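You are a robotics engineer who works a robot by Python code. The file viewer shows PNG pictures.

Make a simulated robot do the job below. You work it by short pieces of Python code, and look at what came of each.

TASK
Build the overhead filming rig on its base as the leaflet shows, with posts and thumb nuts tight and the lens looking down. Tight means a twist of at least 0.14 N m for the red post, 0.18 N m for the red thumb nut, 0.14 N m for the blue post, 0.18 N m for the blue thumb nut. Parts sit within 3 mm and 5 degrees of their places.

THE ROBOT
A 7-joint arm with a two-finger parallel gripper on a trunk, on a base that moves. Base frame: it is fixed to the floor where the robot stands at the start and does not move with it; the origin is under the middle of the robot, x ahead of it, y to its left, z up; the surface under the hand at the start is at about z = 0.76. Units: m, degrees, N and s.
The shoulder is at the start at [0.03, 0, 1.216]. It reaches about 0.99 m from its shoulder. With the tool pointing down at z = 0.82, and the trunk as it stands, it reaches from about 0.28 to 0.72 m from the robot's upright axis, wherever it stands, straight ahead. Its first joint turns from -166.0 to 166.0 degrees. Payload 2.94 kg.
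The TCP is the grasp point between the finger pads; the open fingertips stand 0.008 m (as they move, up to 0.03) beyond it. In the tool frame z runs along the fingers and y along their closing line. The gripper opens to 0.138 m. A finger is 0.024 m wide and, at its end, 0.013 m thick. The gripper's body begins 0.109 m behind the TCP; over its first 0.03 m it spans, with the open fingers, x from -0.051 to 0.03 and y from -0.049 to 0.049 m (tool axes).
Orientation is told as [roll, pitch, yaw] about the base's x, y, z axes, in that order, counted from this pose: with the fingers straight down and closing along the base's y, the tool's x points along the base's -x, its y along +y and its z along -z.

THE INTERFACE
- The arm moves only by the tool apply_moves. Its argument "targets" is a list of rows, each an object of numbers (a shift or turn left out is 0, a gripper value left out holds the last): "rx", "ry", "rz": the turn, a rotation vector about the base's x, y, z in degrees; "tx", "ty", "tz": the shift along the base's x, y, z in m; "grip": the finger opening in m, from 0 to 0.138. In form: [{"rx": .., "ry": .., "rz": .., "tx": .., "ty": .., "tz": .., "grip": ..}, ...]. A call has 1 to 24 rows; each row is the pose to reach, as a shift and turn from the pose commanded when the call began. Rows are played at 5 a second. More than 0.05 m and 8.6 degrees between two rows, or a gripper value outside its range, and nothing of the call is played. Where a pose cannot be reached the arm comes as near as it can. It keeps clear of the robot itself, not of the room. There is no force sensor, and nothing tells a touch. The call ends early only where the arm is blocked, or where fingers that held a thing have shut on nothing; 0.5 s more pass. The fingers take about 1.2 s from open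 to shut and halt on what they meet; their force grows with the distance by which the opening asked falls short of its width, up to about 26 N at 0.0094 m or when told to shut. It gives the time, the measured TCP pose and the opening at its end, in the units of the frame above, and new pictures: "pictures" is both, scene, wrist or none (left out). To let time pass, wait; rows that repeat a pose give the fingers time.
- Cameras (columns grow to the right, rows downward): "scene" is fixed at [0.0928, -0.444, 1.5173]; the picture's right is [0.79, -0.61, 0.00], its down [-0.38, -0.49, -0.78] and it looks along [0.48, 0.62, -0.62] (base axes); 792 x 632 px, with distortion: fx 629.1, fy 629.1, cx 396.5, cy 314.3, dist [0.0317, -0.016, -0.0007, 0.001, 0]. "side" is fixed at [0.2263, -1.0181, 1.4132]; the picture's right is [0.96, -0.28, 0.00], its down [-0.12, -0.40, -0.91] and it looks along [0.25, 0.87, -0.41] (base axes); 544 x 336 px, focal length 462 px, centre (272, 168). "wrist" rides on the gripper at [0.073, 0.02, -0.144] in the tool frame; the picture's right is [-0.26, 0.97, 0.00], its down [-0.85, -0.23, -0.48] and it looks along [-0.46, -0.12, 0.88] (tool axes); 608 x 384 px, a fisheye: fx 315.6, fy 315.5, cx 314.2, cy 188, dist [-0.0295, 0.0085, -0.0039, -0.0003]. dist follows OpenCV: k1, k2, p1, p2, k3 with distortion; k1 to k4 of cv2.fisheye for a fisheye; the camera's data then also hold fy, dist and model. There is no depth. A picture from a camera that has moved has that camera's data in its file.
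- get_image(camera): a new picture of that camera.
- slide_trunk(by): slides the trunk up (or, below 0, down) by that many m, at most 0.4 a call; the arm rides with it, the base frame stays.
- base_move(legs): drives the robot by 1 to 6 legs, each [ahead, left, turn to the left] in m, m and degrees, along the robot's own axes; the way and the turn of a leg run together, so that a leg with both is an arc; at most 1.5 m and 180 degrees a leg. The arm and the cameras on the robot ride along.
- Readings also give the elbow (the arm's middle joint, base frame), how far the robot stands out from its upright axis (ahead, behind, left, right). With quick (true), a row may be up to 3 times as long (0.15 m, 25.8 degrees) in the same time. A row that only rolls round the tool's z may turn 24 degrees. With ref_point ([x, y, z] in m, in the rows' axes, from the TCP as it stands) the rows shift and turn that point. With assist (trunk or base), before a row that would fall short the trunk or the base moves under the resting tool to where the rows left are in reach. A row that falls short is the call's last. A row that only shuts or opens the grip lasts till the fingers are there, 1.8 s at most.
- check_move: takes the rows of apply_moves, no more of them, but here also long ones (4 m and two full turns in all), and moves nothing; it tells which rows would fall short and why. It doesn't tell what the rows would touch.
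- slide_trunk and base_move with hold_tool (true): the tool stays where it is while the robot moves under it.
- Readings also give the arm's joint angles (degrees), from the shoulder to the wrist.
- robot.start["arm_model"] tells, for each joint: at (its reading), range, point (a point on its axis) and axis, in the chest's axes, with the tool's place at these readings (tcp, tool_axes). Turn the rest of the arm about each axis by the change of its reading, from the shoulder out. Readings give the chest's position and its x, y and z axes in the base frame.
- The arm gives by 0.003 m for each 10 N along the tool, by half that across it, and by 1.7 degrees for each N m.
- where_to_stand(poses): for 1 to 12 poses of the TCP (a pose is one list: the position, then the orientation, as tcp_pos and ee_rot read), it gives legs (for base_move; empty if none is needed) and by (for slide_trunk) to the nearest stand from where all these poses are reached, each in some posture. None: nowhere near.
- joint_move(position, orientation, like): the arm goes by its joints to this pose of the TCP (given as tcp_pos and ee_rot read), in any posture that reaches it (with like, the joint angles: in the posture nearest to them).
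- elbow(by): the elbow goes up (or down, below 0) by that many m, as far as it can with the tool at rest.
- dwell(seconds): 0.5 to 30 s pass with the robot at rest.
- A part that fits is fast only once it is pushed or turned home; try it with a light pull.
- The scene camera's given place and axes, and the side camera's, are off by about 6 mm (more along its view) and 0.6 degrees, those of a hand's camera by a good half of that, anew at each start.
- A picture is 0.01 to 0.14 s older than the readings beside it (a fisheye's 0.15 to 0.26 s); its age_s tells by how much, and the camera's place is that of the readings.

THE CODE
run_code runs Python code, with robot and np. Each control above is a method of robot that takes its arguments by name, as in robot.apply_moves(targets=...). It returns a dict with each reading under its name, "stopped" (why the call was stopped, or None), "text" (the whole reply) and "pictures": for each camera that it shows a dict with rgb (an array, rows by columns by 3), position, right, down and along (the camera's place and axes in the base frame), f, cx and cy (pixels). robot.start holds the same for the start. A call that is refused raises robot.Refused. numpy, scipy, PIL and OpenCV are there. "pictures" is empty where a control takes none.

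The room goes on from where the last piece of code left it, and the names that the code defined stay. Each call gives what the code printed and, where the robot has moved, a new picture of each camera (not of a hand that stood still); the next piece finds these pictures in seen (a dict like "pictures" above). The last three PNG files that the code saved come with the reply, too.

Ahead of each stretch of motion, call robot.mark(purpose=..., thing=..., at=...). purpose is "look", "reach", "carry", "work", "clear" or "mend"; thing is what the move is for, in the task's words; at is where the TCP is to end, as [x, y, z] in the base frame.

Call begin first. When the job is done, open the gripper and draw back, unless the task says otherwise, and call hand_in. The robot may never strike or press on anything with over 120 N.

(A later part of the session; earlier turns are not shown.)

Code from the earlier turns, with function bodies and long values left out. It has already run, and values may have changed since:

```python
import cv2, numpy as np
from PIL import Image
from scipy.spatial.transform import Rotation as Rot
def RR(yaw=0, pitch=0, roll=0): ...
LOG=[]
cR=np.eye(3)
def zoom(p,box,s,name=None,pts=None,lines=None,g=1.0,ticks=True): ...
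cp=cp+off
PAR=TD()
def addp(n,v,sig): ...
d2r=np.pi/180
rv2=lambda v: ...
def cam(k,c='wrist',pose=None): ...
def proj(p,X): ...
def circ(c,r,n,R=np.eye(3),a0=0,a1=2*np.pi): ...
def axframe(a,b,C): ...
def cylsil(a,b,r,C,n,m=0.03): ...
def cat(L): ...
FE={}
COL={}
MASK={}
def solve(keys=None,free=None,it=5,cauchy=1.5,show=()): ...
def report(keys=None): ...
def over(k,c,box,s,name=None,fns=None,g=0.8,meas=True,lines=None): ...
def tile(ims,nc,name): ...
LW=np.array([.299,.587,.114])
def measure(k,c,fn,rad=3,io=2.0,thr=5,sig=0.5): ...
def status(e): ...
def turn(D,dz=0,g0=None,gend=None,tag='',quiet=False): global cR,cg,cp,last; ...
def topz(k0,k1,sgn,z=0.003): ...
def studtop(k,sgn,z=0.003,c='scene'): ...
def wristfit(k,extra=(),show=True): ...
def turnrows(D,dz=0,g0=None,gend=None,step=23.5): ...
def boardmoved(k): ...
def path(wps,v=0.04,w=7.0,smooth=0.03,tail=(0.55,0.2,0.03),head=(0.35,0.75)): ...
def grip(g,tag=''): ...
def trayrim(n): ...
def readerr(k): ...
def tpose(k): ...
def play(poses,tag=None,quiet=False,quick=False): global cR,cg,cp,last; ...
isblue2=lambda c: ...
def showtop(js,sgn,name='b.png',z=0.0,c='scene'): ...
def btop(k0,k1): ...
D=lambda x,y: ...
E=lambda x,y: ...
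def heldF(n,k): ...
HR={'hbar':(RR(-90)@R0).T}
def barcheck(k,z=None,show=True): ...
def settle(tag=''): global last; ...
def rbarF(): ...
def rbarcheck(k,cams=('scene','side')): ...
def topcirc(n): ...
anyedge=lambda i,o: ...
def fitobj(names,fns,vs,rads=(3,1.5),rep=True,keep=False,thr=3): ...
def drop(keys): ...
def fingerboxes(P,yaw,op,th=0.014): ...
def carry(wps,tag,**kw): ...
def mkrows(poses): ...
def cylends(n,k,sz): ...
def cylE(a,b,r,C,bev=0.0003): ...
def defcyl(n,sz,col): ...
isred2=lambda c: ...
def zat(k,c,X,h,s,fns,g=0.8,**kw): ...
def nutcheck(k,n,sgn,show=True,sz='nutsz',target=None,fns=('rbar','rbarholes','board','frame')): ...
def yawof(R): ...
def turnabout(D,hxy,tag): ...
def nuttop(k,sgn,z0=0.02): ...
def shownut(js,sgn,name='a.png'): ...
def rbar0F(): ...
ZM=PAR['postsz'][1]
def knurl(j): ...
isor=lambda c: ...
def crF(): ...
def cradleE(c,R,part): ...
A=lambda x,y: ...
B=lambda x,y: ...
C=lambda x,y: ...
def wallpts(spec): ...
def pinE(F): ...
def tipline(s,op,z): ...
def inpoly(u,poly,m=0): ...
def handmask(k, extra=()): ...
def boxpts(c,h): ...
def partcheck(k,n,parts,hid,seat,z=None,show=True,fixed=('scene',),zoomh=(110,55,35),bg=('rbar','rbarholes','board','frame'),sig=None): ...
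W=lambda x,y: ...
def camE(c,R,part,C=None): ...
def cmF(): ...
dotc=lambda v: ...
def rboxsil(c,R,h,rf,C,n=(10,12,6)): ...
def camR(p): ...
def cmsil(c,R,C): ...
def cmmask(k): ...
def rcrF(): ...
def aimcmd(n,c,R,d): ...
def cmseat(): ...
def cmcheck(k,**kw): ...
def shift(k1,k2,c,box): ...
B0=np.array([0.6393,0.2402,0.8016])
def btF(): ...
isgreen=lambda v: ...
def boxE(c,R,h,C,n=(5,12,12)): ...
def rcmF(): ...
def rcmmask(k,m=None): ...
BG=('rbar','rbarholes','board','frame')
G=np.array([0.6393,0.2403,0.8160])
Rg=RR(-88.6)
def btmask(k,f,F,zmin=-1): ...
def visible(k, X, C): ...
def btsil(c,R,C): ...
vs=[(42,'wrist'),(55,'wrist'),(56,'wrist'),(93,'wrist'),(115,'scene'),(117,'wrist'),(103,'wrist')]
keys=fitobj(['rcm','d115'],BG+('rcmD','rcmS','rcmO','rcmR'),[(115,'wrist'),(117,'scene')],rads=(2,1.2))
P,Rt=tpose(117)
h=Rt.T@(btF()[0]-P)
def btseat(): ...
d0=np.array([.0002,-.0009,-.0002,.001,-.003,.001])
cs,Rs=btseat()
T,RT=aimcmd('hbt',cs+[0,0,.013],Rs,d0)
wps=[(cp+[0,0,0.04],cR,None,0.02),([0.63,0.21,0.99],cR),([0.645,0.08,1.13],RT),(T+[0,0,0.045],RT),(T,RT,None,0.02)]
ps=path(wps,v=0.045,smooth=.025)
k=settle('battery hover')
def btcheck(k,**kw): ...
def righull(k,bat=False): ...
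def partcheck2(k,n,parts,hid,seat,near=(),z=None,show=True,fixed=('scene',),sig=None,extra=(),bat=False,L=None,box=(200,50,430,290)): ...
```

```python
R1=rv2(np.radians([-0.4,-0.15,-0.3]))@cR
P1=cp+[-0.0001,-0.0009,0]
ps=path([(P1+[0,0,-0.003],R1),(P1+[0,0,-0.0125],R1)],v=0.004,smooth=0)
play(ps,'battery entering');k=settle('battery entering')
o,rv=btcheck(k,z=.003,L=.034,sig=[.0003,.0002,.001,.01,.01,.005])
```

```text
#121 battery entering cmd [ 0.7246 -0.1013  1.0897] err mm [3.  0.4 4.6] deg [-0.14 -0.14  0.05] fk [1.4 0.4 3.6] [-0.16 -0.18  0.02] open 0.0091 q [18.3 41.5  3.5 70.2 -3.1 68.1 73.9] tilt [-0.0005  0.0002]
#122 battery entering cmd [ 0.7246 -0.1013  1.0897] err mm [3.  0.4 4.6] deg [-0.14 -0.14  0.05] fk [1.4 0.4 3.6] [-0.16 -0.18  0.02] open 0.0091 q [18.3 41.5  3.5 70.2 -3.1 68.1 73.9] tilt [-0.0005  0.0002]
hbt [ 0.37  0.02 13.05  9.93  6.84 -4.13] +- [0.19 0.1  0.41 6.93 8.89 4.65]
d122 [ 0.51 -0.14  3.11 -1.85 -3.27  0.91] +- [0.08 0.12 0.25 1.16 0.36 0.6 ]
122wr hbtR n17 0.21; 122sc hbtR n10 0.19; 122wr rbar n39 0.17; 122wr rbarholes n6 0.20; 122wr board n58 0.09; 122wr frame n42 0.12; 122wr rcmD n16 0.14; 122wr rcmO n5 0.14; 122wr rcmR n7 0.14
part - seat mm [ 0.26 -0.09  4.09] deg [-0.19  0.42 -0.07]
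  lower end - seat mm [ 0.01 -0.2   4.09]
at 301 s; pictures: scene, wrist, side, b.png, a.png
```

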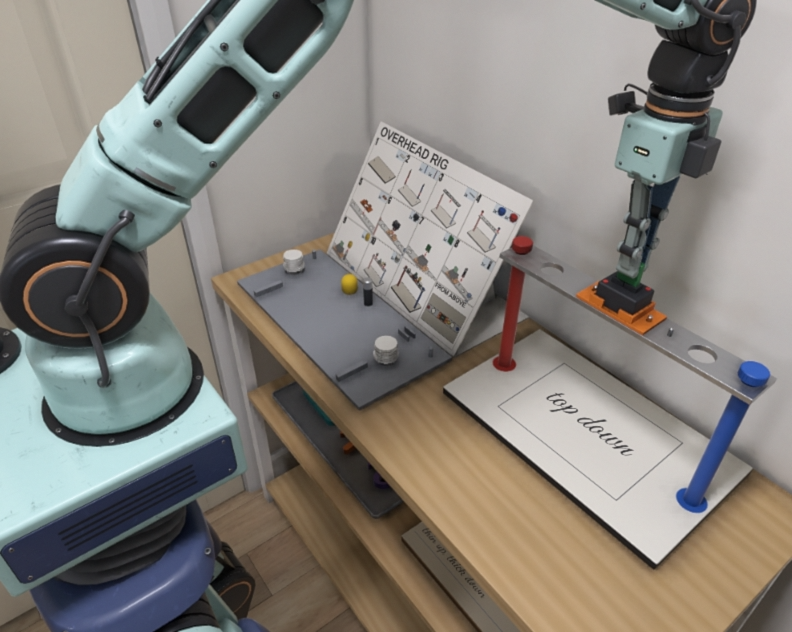

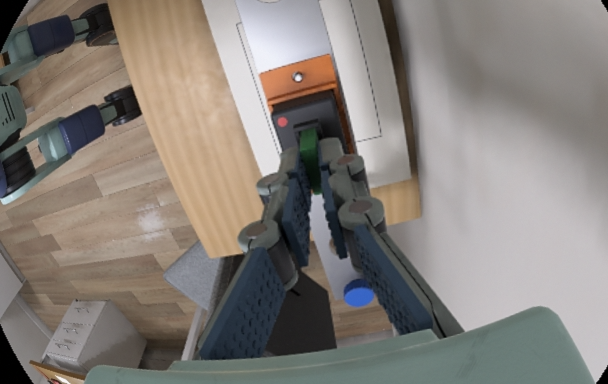

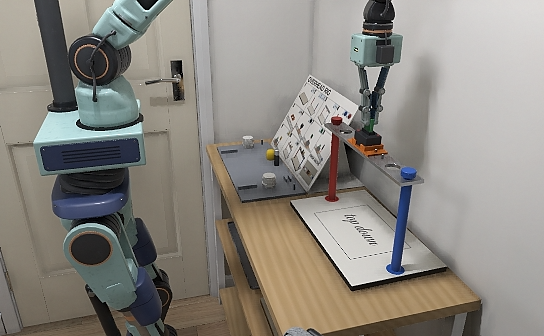

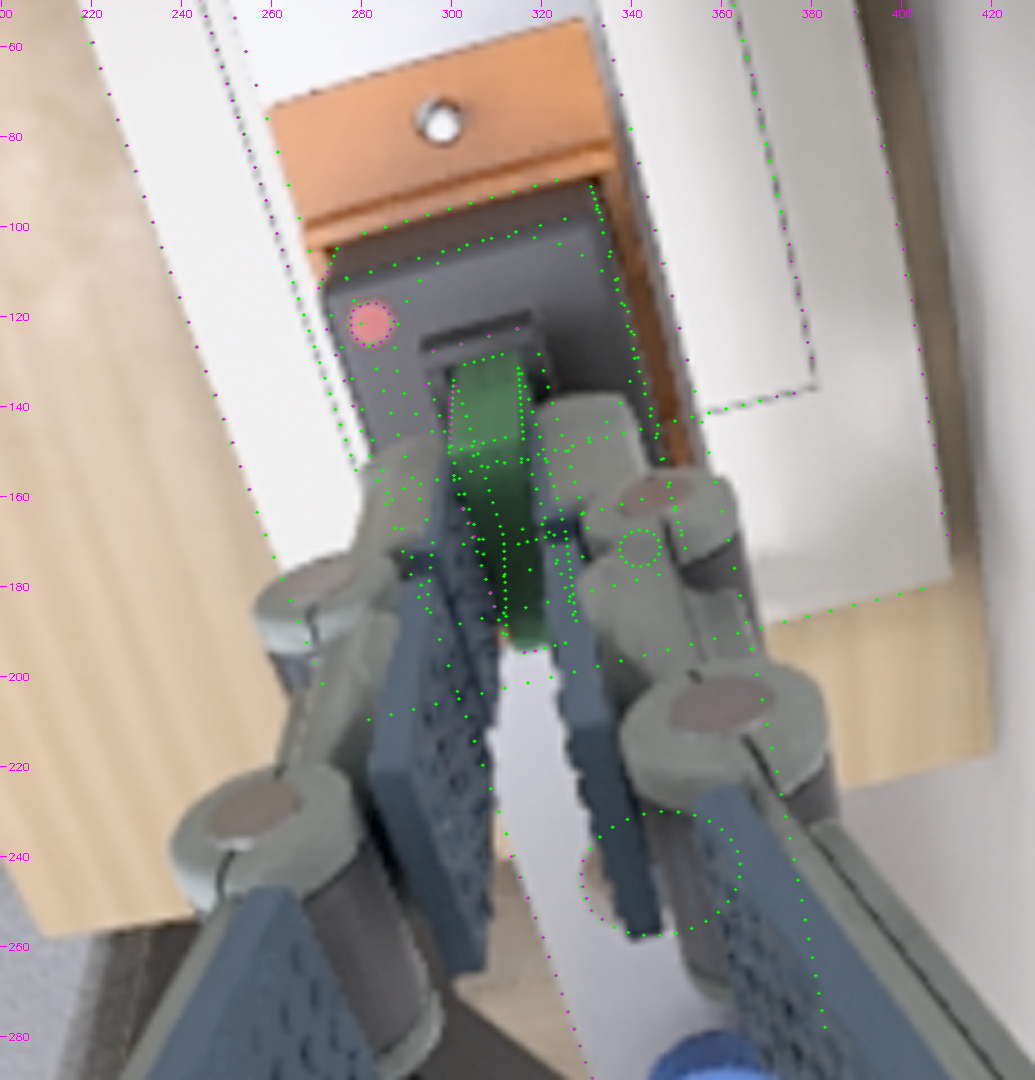

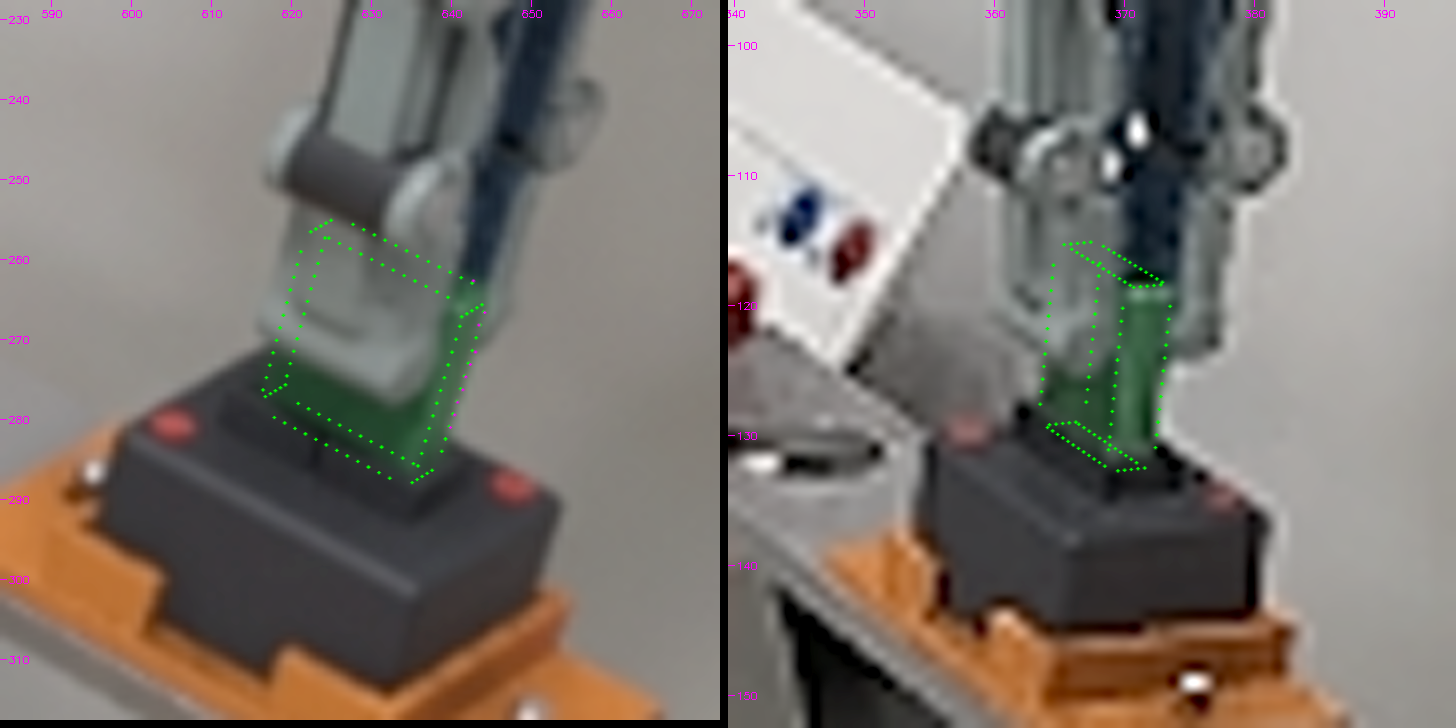

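```python
t=cp+[-0.0003,0,-0.0065]
robot.mark(purpose='work',thing='battery',at=[0.7248,-0.1013,1.089])
play(path([(t,cR)],v=0.003,smooth=0),'battery pressed');k=settle('battery pressed')
def rcmupd(k):
    addp('rcm',PAR['rcm'].copy()*[1,1,1,0,0,1],[.002,.002,.0002,.002,.002,.02]);rcmmask(k)
    X,_=FE['rcmR'](k,cam(k,'scene')['position']);ok=MASK[(k,'scene','rcmR')](None,None)&visible(k,X,cam(k,'scene')['position']);MASK[(k,'scene','rcmR')]=lambda u,i:ok
    drop(fitobj(['rcm'],('rcmD','rcmR'),[(k,'scene')],rads=(2.5,1.5,1.2)))
rcmupd(k)
o,rv=btcheck(k,z=.004,L=.034,sig=[.0003,.0002,.001,.01,.01,.005])
```

```text
#123 battery pressed cmd [ 0.7243 -0.1013  1.0832] err mm [1.4 0.8 6.5] deg [-0.14 -0.34 -0.05] fk [1.2 0.1 5.5] [-0.11 -0.41  0.02] open 0.0091 q [18.4 41.5  3.5 71.  -3.  67.1 73.8] tilt [-0.0006  0.0003]
#124 battery pressed cmd [ 0.7243 -0.1013  1.0832] err mm [1.3 0.8 6.4] deg [-0.14 -0.34 -0.05] fk [1.2 0.1 5.5] [-0.11 -0.41  0.02] open 0.0091 q [18.4 41.5  3.5 71.  -3.  67.1 73.8] tilt [-0.0007  0.0003]
rcm [-0.78 -0.16 -0.04  0.06  0.03 -0.06] +- [0.34 0.21 0.2  1.97 1.99 8.74]
124sc rcmD n31 0.14; 124sc rcmR n20 0.07
hbt [ 0.4   0.06 13.01 15.51  6.28 -5.56] +- [0.2  0.11 0.42 7.56 9.1  4.69]
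d124 [ 0.67 -0.27  5.58 -1.27 -7.24  0.86] +- [0.08 0.14 0.25 1.26 0.36 0.59]
124wr hbtR n14 0.17; 124sc hbtR n9 0.18; 124wr rbar n37 0.19; 124wr rbarholes n6 0.07; 124wr board n58 0.11; 124wr frame n41 0.09; 124wr rcmD n16 0.06; 124wr rcmR n6 0.03
part - seat mm [ 0.36 -0.02  0.1 ] deg [-0.2   0.51  0.28]
  lower end - seat mm [ 0.06 -0.14  0.1 ]
at 302 s; pictures: scene, wrist, side, b.png, a.png
```

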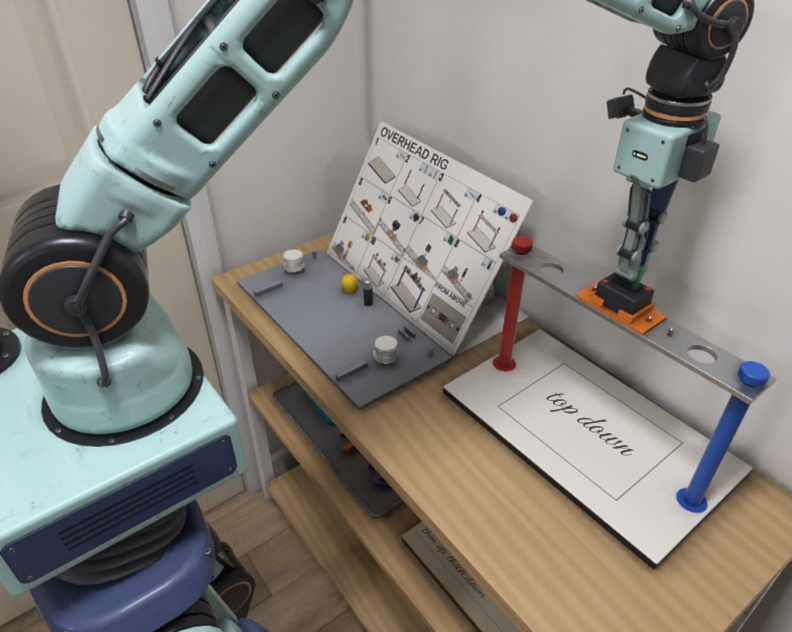

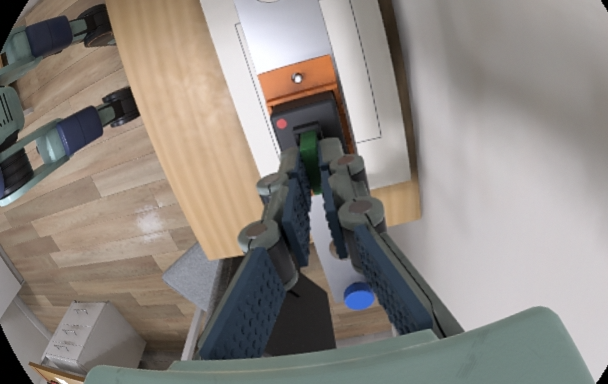

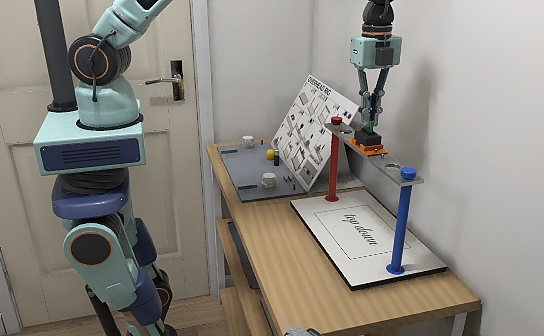

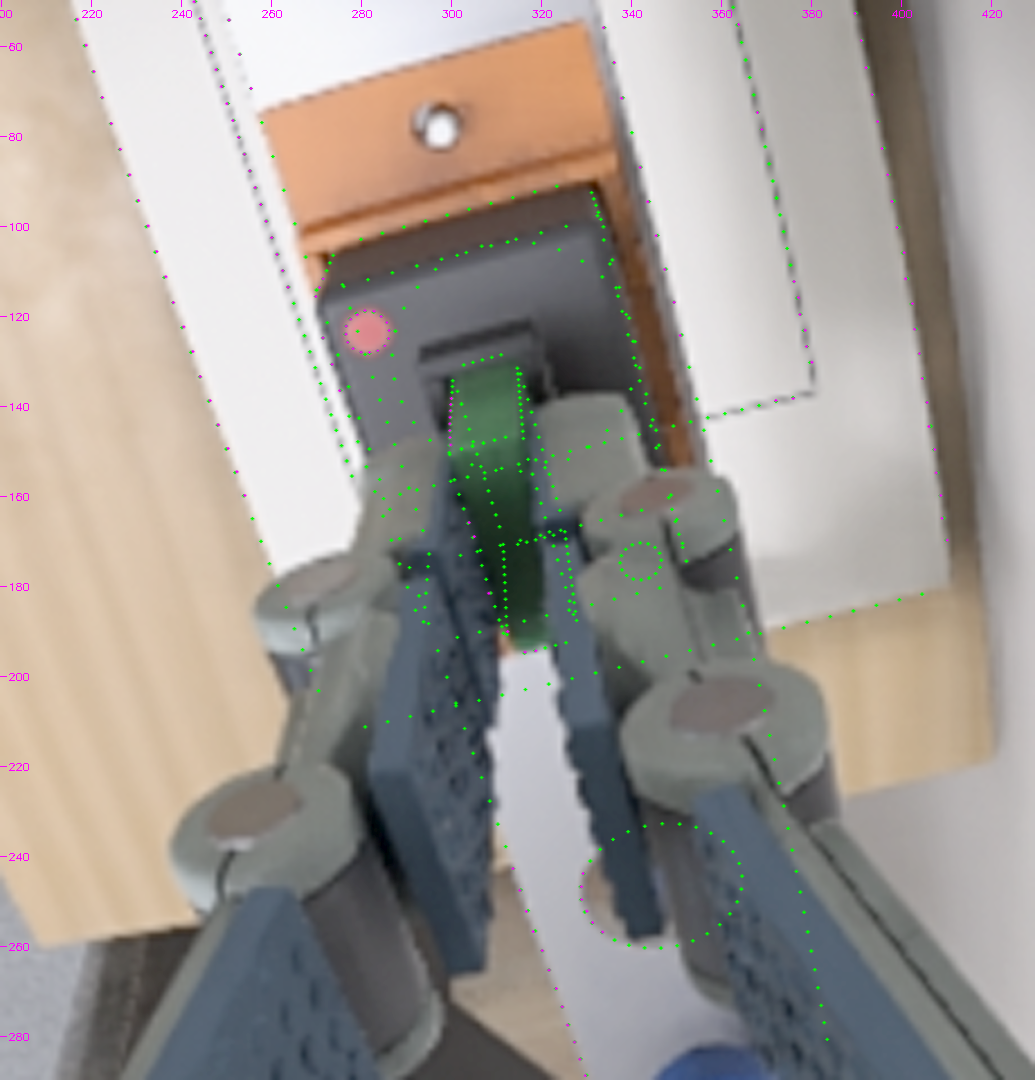

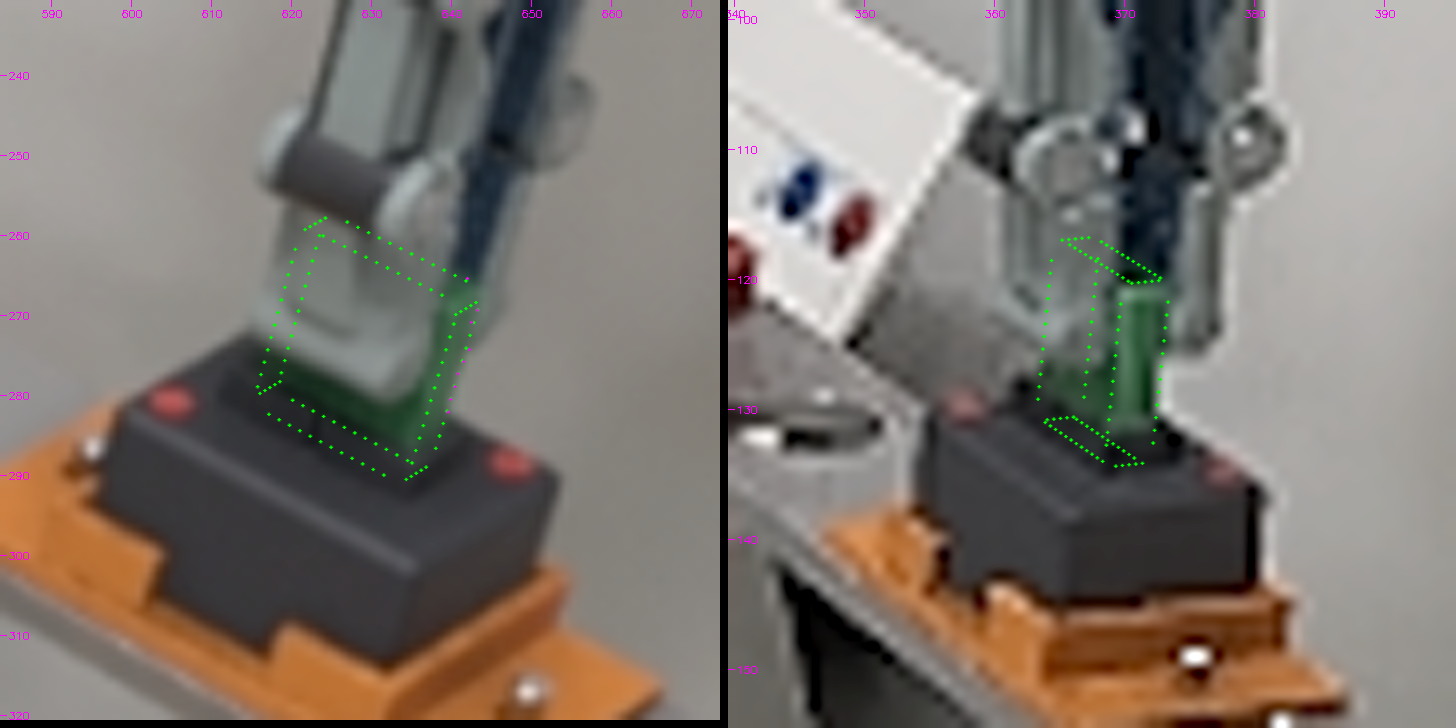

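```python
t=cp.copy()
play([(t-[0,0,h],cR,None) for h in(.002,.003)],'battery firm');k1=settle('battery firm')
o,rv=btcheck(k1,z=.004,L=.034,sig=[.0003,.0002,.001,.01,.01,.005],show=False)
print('battery px',shift(124,k1,'scene',(632,262,648,284)),'camera px',shift(124,k1,'scene',(640,283,658,300)))
```

```text
#125 battery firm cmd [ 0.7243 -0.1013  1.0802] err mm [1.3 0.7 9.3] deg [-0.23 -0.64 -0.05] fk [1.7 0.5 8.2] [-0.03 -0.48 -0.02] open 0.0091 q [18.4 41.6  3.5 71.  -2.9 67.  73.8] tilt [-0.0014  0.0005]
#126 battery firm cmd [ 0.7243 -0.1013  1.0802] err mm [1.3 0.7 9.3] deg [-0.13 -0.54 -0.05] fk [ 1.5 -0.6  8.7] [-0.03 -0.47 -0.02] open 0.0091 q [18.5 41.6  3.5 70.9 -2.9 67.1 73.7] tilt [-0.0013  0.0005]
hbt [ 0.4   0.1  13.02 19.12  5.67 -6.31] +- [0.19 0.1  0.41 7.85 9.26 4.6 ]
d126 [ 0.54 -0.4   8.34  0.12 -8.65  0.97] +- [0.07 0.13 0.24 1.18 0.36 0.59]
126wr hbtR n15 0.14; 126sc hbtR n8 0.12; 126wr rbar n38 0.18; 126wr rbarholes n6 0.16; 126wr board n59 0.08; 126wr frame n38 0.10; 126wr rcmD n16 0.09; 126wr rcmR n7 0.01
part - seat mm [ 0.29 -0.14 -0.14] deg [-0.16  0.63  0.33]
  lower end - seat mm [-0.08 -0.23 -0.14]
battery px [0.05 0.09] camera px [0.02 0.03]
at 303 s; pictures: scene, wrist, side
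```

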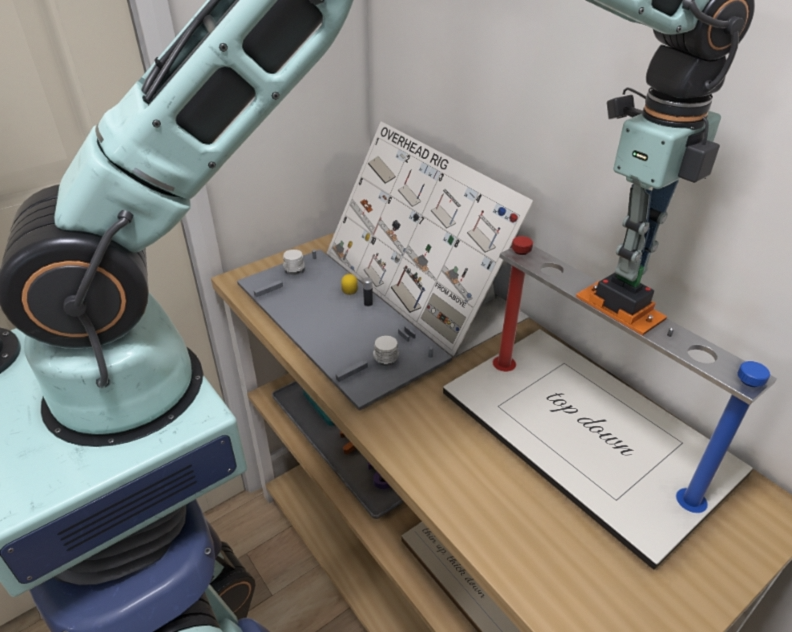

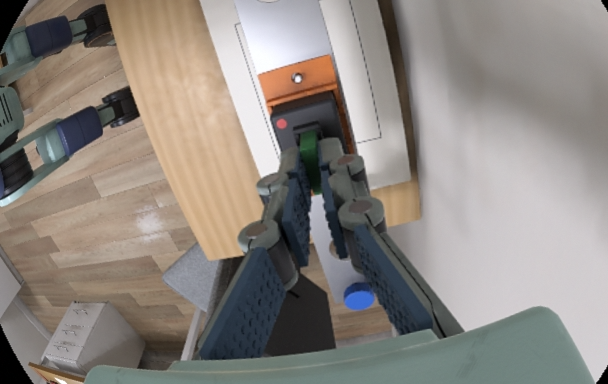

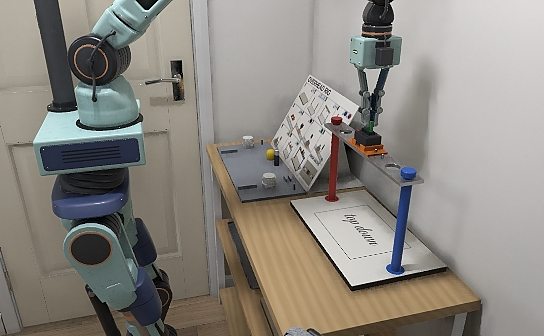

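```python
play(path([(np.array([0.7254,-0.1013,1.0905]),cR)],v=0.004,smooth=0),'battery pulled');k=settle('battery pulled')
print('battery px',shift(124,k,'scene',(632,262,648,284)),'camera px',shift(124,k,'scene',(640,283,658,300)),shift(124,k,'scene',(598,275,612,290)),'cradle',shift(124,k,'scene',(636,321,670,337)),'dot in wrist',shift(124,k,'wrist',(268,112,296,134)))
```

```text
#127 battery pulled cmd [ 0.7254 -0.1013  1.0905] err mm [ 1.1 -0.9 -1.4] deg [-0.24 -0.04  0.05] fk [ 0.2 -0.3 -0.2] [-0.24 -0.01 -0.03] open 0.0091 q [18.2 41.7  3.3 70.3 -3.1 67.9 73.9] tilt [0.0002 0.    ]
#128 battery pulled cmd [ 0.7254 -0.1013  1.0905] err mm [ 1.2 -1.  -0.9] deg [-0.14 -0.04  0.05] fk [-0.2 -0.1 -0. ] [-0.21  0.08 -0.03] open 0.0091 q [18.2 41.7  3.3 70.3 -3.1 68.  73.9] tilt [0.0001 0.    ]
battery px [ 0.81 -0.8 ] camera px [ 0.73 -0.64] [ 0.8  -0.57] cradle [0.39 0.12] dot in wrist [ 0.12 -0.05]
at 305 s; pictures: scene, wrist, side
```

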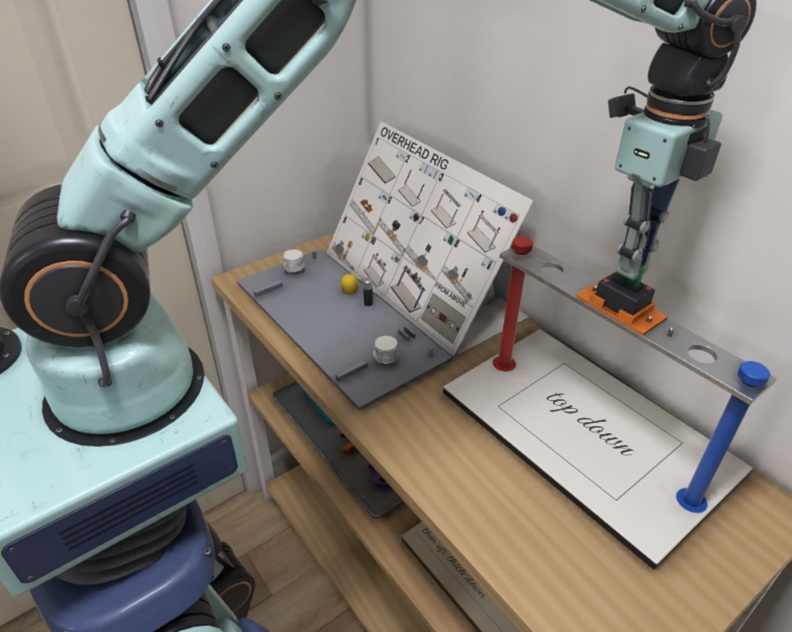

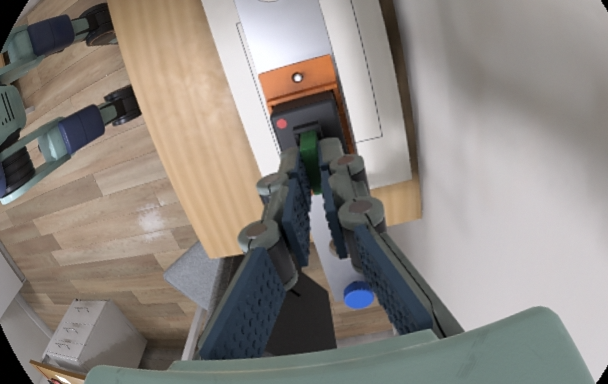

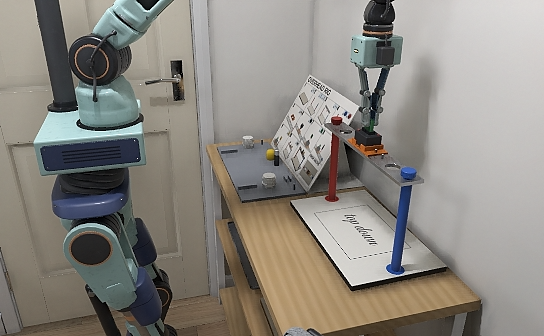

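```python
t=np.array([0.7254,-0.1011,1.0885])
play([(t,cR,None),(t,cR,None)],'battery down')
robot.mark(purpose='clear',thing='battery',at=(cp+[0,0,.04]).tolist())
e=grip(0.034,'battery released');k=len(LOG)-1
print('camera px',shift(124,k,'scene',(640,283,658,300)))
M0=np.array([0.6397,0.3632,0.8233])
for j in range(len(LOG)):
    if 'wrist' in LOG[j]:
        p=cam(j);u=proj(p,M0)[0];d=np.linalg.norm(p['position']-M0)
        if 20<u[0]<590 and 20<u[1]<340 and d<.27: print(j,LOG[j]['tag'],u.round(),round(d,3))
tile([zat(j,'wrist',M0-[0,0,.025],55,4.2,[]) for j in(42,73,93,103)]+[zat(k,'scene',M0-[0,0,.025],23,10,[]),zat(k,'side',M0-[0,0,.025],15,15,[])],3,'a.png')
print([n for n in PAR if 'pin' in n or 'bar' in n and not n.startswith('b_')])
c,R=rbarF();pin=c+R@[0,-.072,.006]
tile([zat(j,'wrist',pin,22,10,['rpins']) for j in(101,110,115)]+[zat(k,'scene',pin,15,15,['rpins']),zat(k,'side',pin,11,20,['rpins'])],3,'b.png')
```

```text
#129 battery down cmd [ 0.7254 -0.1011  1.0885] err mm [ 1.3 -1.3  0.2] deg [-0.14 -0.04  0.15] fk [0.1 0.  1. ] [-0.12  0.05  0.04] open 0.0091 q [18.2 41.8  3.3 70.3 -3.  67.9 73.8] tilt [0. 0.]
#130 battery released cmd [ 0.7254 -0.1011  1.0885] err mm [ 0.9 -0.2 -0.1] deg [-0.14 -0.04  0.05] fk [ 0.2  0.1 -0.7] [-0.11  0.05  0.04] open 0.0341 q [18.2 41.9  3.3 70.4 -3.  67.7 73.8] tilt [0. 0.]
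camera px [ 0.6  -0.04]
42 at bar [564. 150.] 0.183
43 bar gripped [565. 152.] 0.182
56 red nut gripped [360.  22.] 0.12
73 at blue nut [479. 237.] 0.176
74 blue nut gripped [478. 237.] 0.176
92 at cradle [436. 121.] 0.13
93 at cradle [436. 121.] 0.13
94 cradle gripped [435. 120.] 0.13
102 at camera [528. 223.] 0.246
103 at camera [529. 223.] 0.245
104 camera gripped [528. 223.] 0.246
['bar', 'barsz', 'hbar', 'rbar', 'rbar0', 'pinsz', 'hbar46', 'b_wristrpins', 'b_scenerpins', 'b_wristhpins']
at 307 s; pictures: scene, wrist, side, a.png, b.png
```

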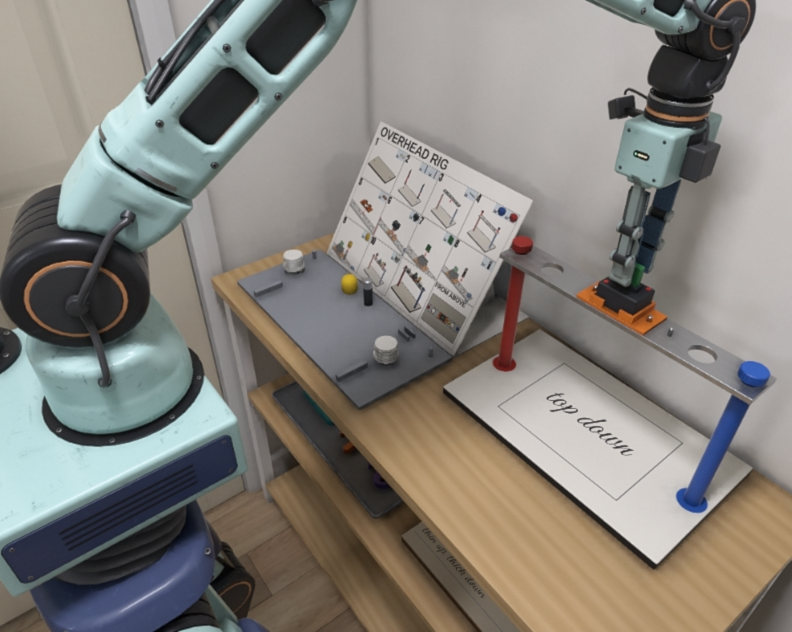

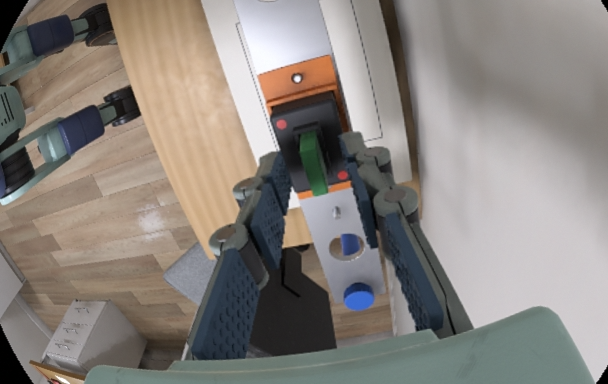

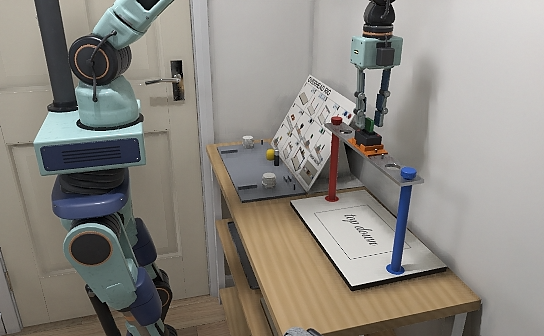

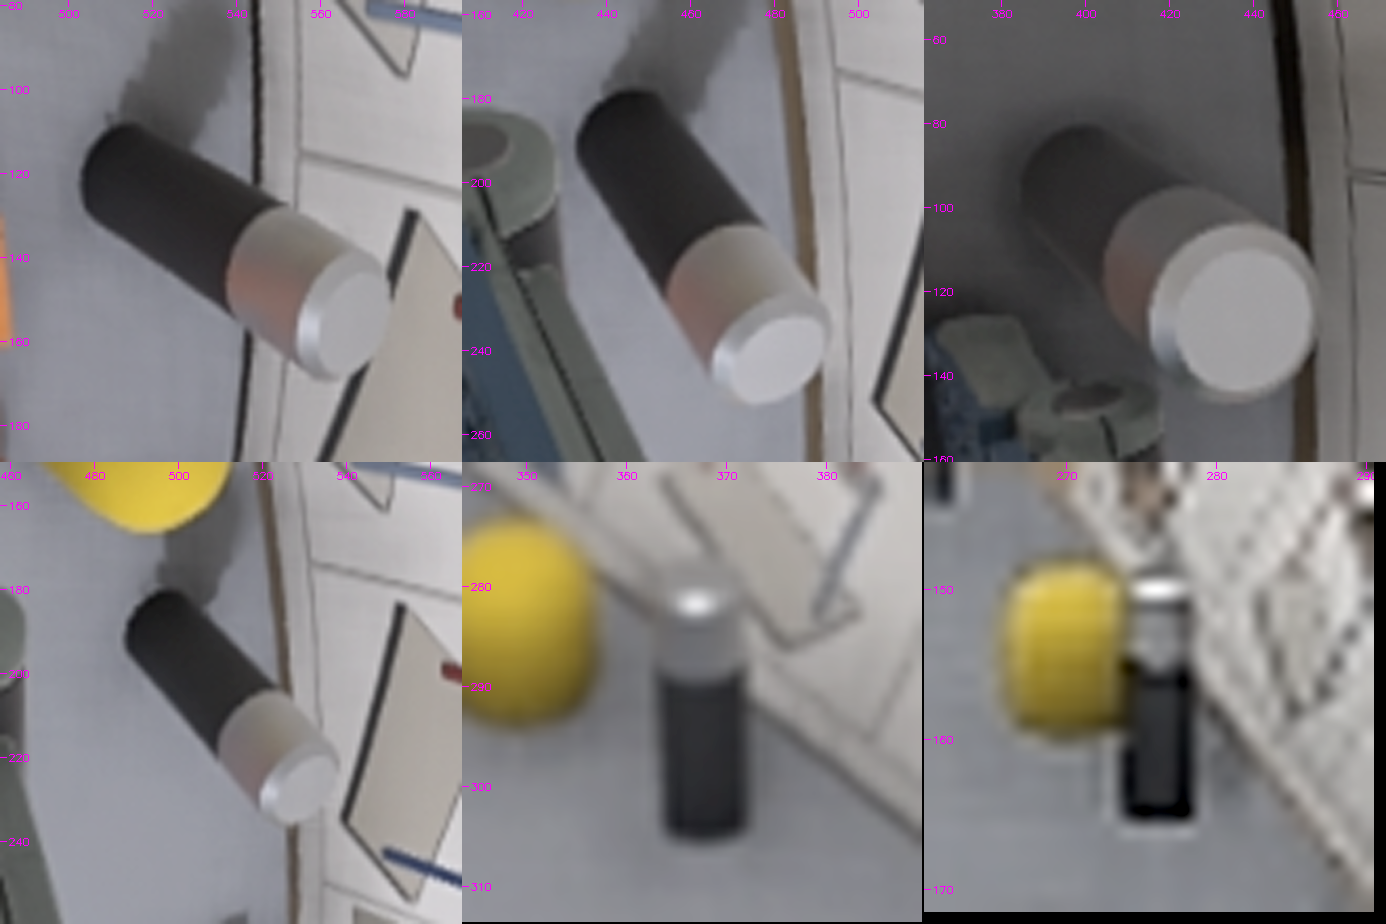

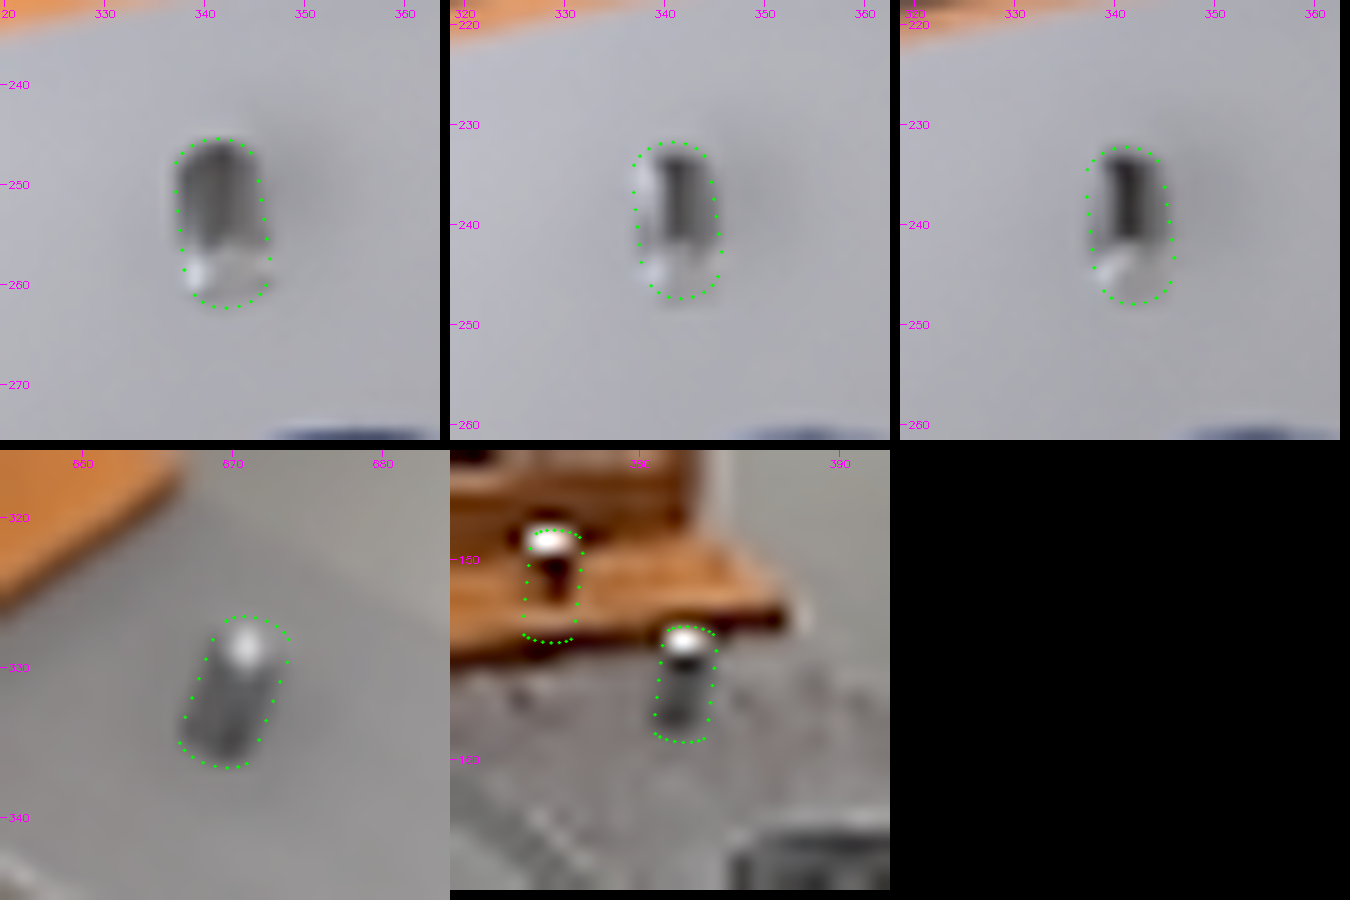

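```python
addp('mcsz',[.008,.055,.016,.0017,.0017],[.0005,.002,.002,.0005,.0005]);addp('mc',[.6397,.3628,ZM],[.002,.002,.0004])
def mcF(): h=PAR['mc'];return h+[0,0,PAR['mcsz'][1]],np.eye(3)
def micE(c,R,C,q):
    r,L,hs,cw,ch=PAR['mcsz'];z=R[:,2];a=c-z*L;F,d=axframe(a,c,C)
    if q=='S': return cat([cylsil(a,c-z*hs,r,C,12,.06),circ(a,r,14,F,-1.35,1.35)])
    if q=='M': return circ(c-z*hs,r,14,F,-1.3,1.3)
    if q=='T': return circ(c,r-cw,32,F)
    if q=='C': return circ(c-z*ch,r,20,F,-1.9,1.9)
for q in 'SMTC': FE['mc'+q]=(lambda q:lambda k,C:micE(*mcF(),C,q))(q)
COL['mcS']=lambda i,o:(np.minimum(i@LW,o@LW)<62)&(np.abs(i@LW-o@LW)>8)
COL['mcM']=COL['mcS'];COL['mcT']=lambda i,o:(np.minimum(i@LW,o@LW)>60)&(np.abs(i@LW-o@LW)>6);COL['mcC']=lambda i,o:(np.minimum(i@LW,o@LW)>45)&(np.abs(i@LW-o@LW)>8)
vs=[(42,'wrist'),(73,'wrist'),(93,'wrist'),(103,'wrist'),(130,'scene'),(130,'side')]
for c_ in('scene','side'):
    for f in('mcT','mcC'): MASK[(130,c_,f)]=lambda u,i:i<0
keys=fitobj(['mc','mcsz','d42','d73','d93','d103'],['mcS','mcM','mcT','mcC'],vs,rads=(3,2,1.2))
tile([zat(j,'wrist',M0-[0,0,.025],55,4.2,None) for j in(42,73,93,103)]+[zat(130,'scene',M0-[0,0,.025],23,10,None),zat(130,'side',M0-[0,0,.025],15,15,None)],3,'a.png');drop(keys)
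```

```text
mc [639.22 361.97 769.17] +- [0.17 0.21 0.22]
mcsz [ 8.79 54.65 15.03  1.21 -1.09] +- [0.04 0.2  0.18 0.14 0.17]
d42 [-0.42 -0.36 -1.15  1.41 -3.32  2.21] +- [0.3  0.31 0.34 1.38 1.43 1.48]
d73 [ 0.48 -0.45  0.12 -2.66 -3.96 -2.24] +- [0.21 0.34 0.34 1.48 1.38 1.53]
d93 [ 0.21  0.32 -0.71  1.29 -1.18 -2.06] +- [0.2  0.26 0.42 1.34 1.41 1.55]
d103 [-0.48  1.01  0.25 -2.56 -1.28  2.75] +- [0.28 0.39 0.36 1.46 1.4  1.44]
42wr mcS n36 0.09; 42wr mcM n10 0.07; 42wr mcT n12 0.18; 42wr mcC n19 0.11; 73wr mcS n36 0.06; 73wr mcM n10 0.06; 73wr mcT n10 0.23; 73wr mcC n14 0.16; 93wr mcS n21 0.24; 93wr mcM n14 0.11; 93wr mcC n15 0.16; 103wr mcS n36 0.06; 103wr mcM n10 0.04; 103wr mcT n14 0.18; 103wr mcC n15 0.13; 130sc mcS n35 0.12; 130sc mcM n8 0.20; 130si mcS n36 0.16; 130si mcM n9 0.17
at 307 s; pictures: a.png
```

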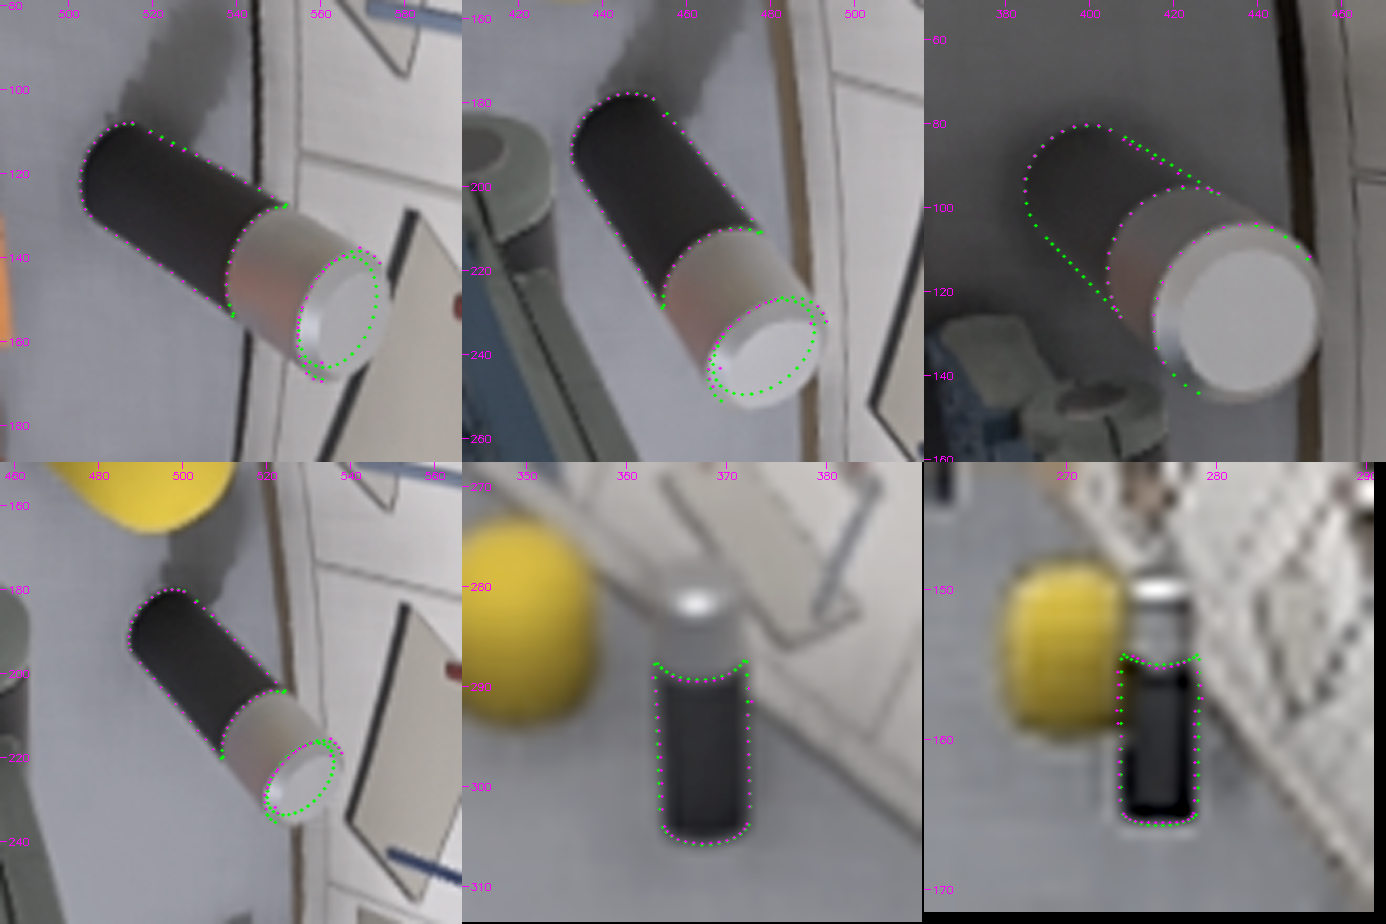

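```python
addp('mcsz',[.0089,.0578,.018,.002,.002],[.0005,.001,.001,.0005,.0005])
keys=fitobj(['mc','mcsz','d42','d73','d93','d103'],['mcS','mcM','mcT','mcC'],vs,rads=(1.5,1.2),rep=False);drop(keys)
G=np.r_[PAR['mc'][:2]+[-.0003,.0003],0.8310];Rg=RR(-88.4)
robot.mark(purpose='reach',thing='microphone',at=G.tolist())
wps=[(cp+[0,0,0.04],cR,None,0.025),([0.655,0.03,1.12],Rg),([0.625,0.25,1.02],Rg),(G+[0,0,0.095],Rg),(G+[0,0,0.045],Rg,None,0.03),(G,Rg,None,0.018)]
ps=path(wps,v=0.045,smooth=0.022);print(len(ps));print(np.array([p[0] for p in ps]).round(3)[[0,1,2,3,4,-8,-7,-6,-5,-4]])
```

```text
mc [639.21 361.95 769.24] +- [0.17 0.21 0.21]
mcsz [ 8.85 58.   18.39  1.85  2.22] +- [0.04 0.15 0.11 0.04 0.1 ]
d42 [-0.48 -0.31 -1.04  0.88 -3.14  2.27] +- [0.28 0.3  0.32 1.34 1.4  1.48]
d73 [ 0.5  -0.4   0.21 -2.97 -3.2  -2.19] +- [0.21 0.33 0.32 1.46 1.28 1.53]
d93 [ 0.25  0.21 -1.14  1.1  -0.87 -2.13] +- [0.2  0.25 0.36 1.29 1.37 1.55]
d103 [-0.52  1.03  0.35 -2.41 -1.35  2.74] +- [0.28 0.38 0.35 1.45 1.36 1.44]
21
[[ 0.725 -0.101  1.097]
 [ 0.725 -0.1    1.115]
 [ 0.714 -0.08   1.126]
 [ 0.694 -0.043  1.125]
 [ 0.673 -0.003  1.122]
 [ 0.636  0.341  0.943]
 [ 0.639  0.36   0.914]
 [ 0.639  0.362  0.885]
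 [ 0.639  0.362  0.863]
 [ 0.639  0.362  0.845]]
at 307 s; pictures: none, as the robot has not moved
```

```python
play(ps,'at mic');k=settle('at mic')
def vismask(k,fns,cs=('wrist','scene','side'),zmin=-1):
    for c_ in cs:
        C=cam(k,c_)['position']
        for f in fns:
            X=FE[f](k,C)[0];ok=visible(k,X,C)&(X[:,2]>zmin);MASK[(k,c_,f)]=(lambda ok:lambda u,i:ok)(ok)
MF=['mcS','mcM','mcT','mcC'];vismask(k,MF)
keys=fitobj(['d%d'%k],MF,[(k,'wrist')],rads=(3,2,1.2))
P,Rt=tpose(k);print('in tool',Rt.T@(mcF()[0]-P)*1e3)
tile([zat(k,'wrist',M0-[0,0,.02],75,5,MF),zat(k,'scene',M0,35,10,MF)],2,'a.png');drop(keys)
```

```text
#131 at mic cmd [0.6389 0.3623 0.831 ] err mm [ 0.2 -1.4  1.3] deg [ 0.1  0.  -0.1] fk [-0.7  0.5 -0. ] [ 0.07  0.02 -0.01] open 0.0341 q [-27.   61.2   5.7  81.6  -8.1  37.6 124.6] tilt [-0.0001 -0.0001]
#132 at mic cmd [0.6389 0.3623 0.831 ] err mm [ 0.3 -1.4  1. ] deg [ 0.1  0.  -0.1] fk [0.1 0.9 0.3] [ 0.11 -0.06 -0.02] open 0.0341 q [-27.   61.2   5.7  81.5  -8.1  37.6 124.6] tilt [0. 0.]
d132 [ 0.08  0.16  0.03  1.82 -0.77 -1.04] +- [0.06 0.16 0.35 1.35 1.25 1.57]
132wr mcS n31 0.15; 132wr mcM n10 0.06; 132wr mcT n29 0.17; 132wr mcC n15 0.15
in tool [-0.4695  0.2037  3.7938]
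at 312 s; pictures: scene, wrist, side, a.png
```

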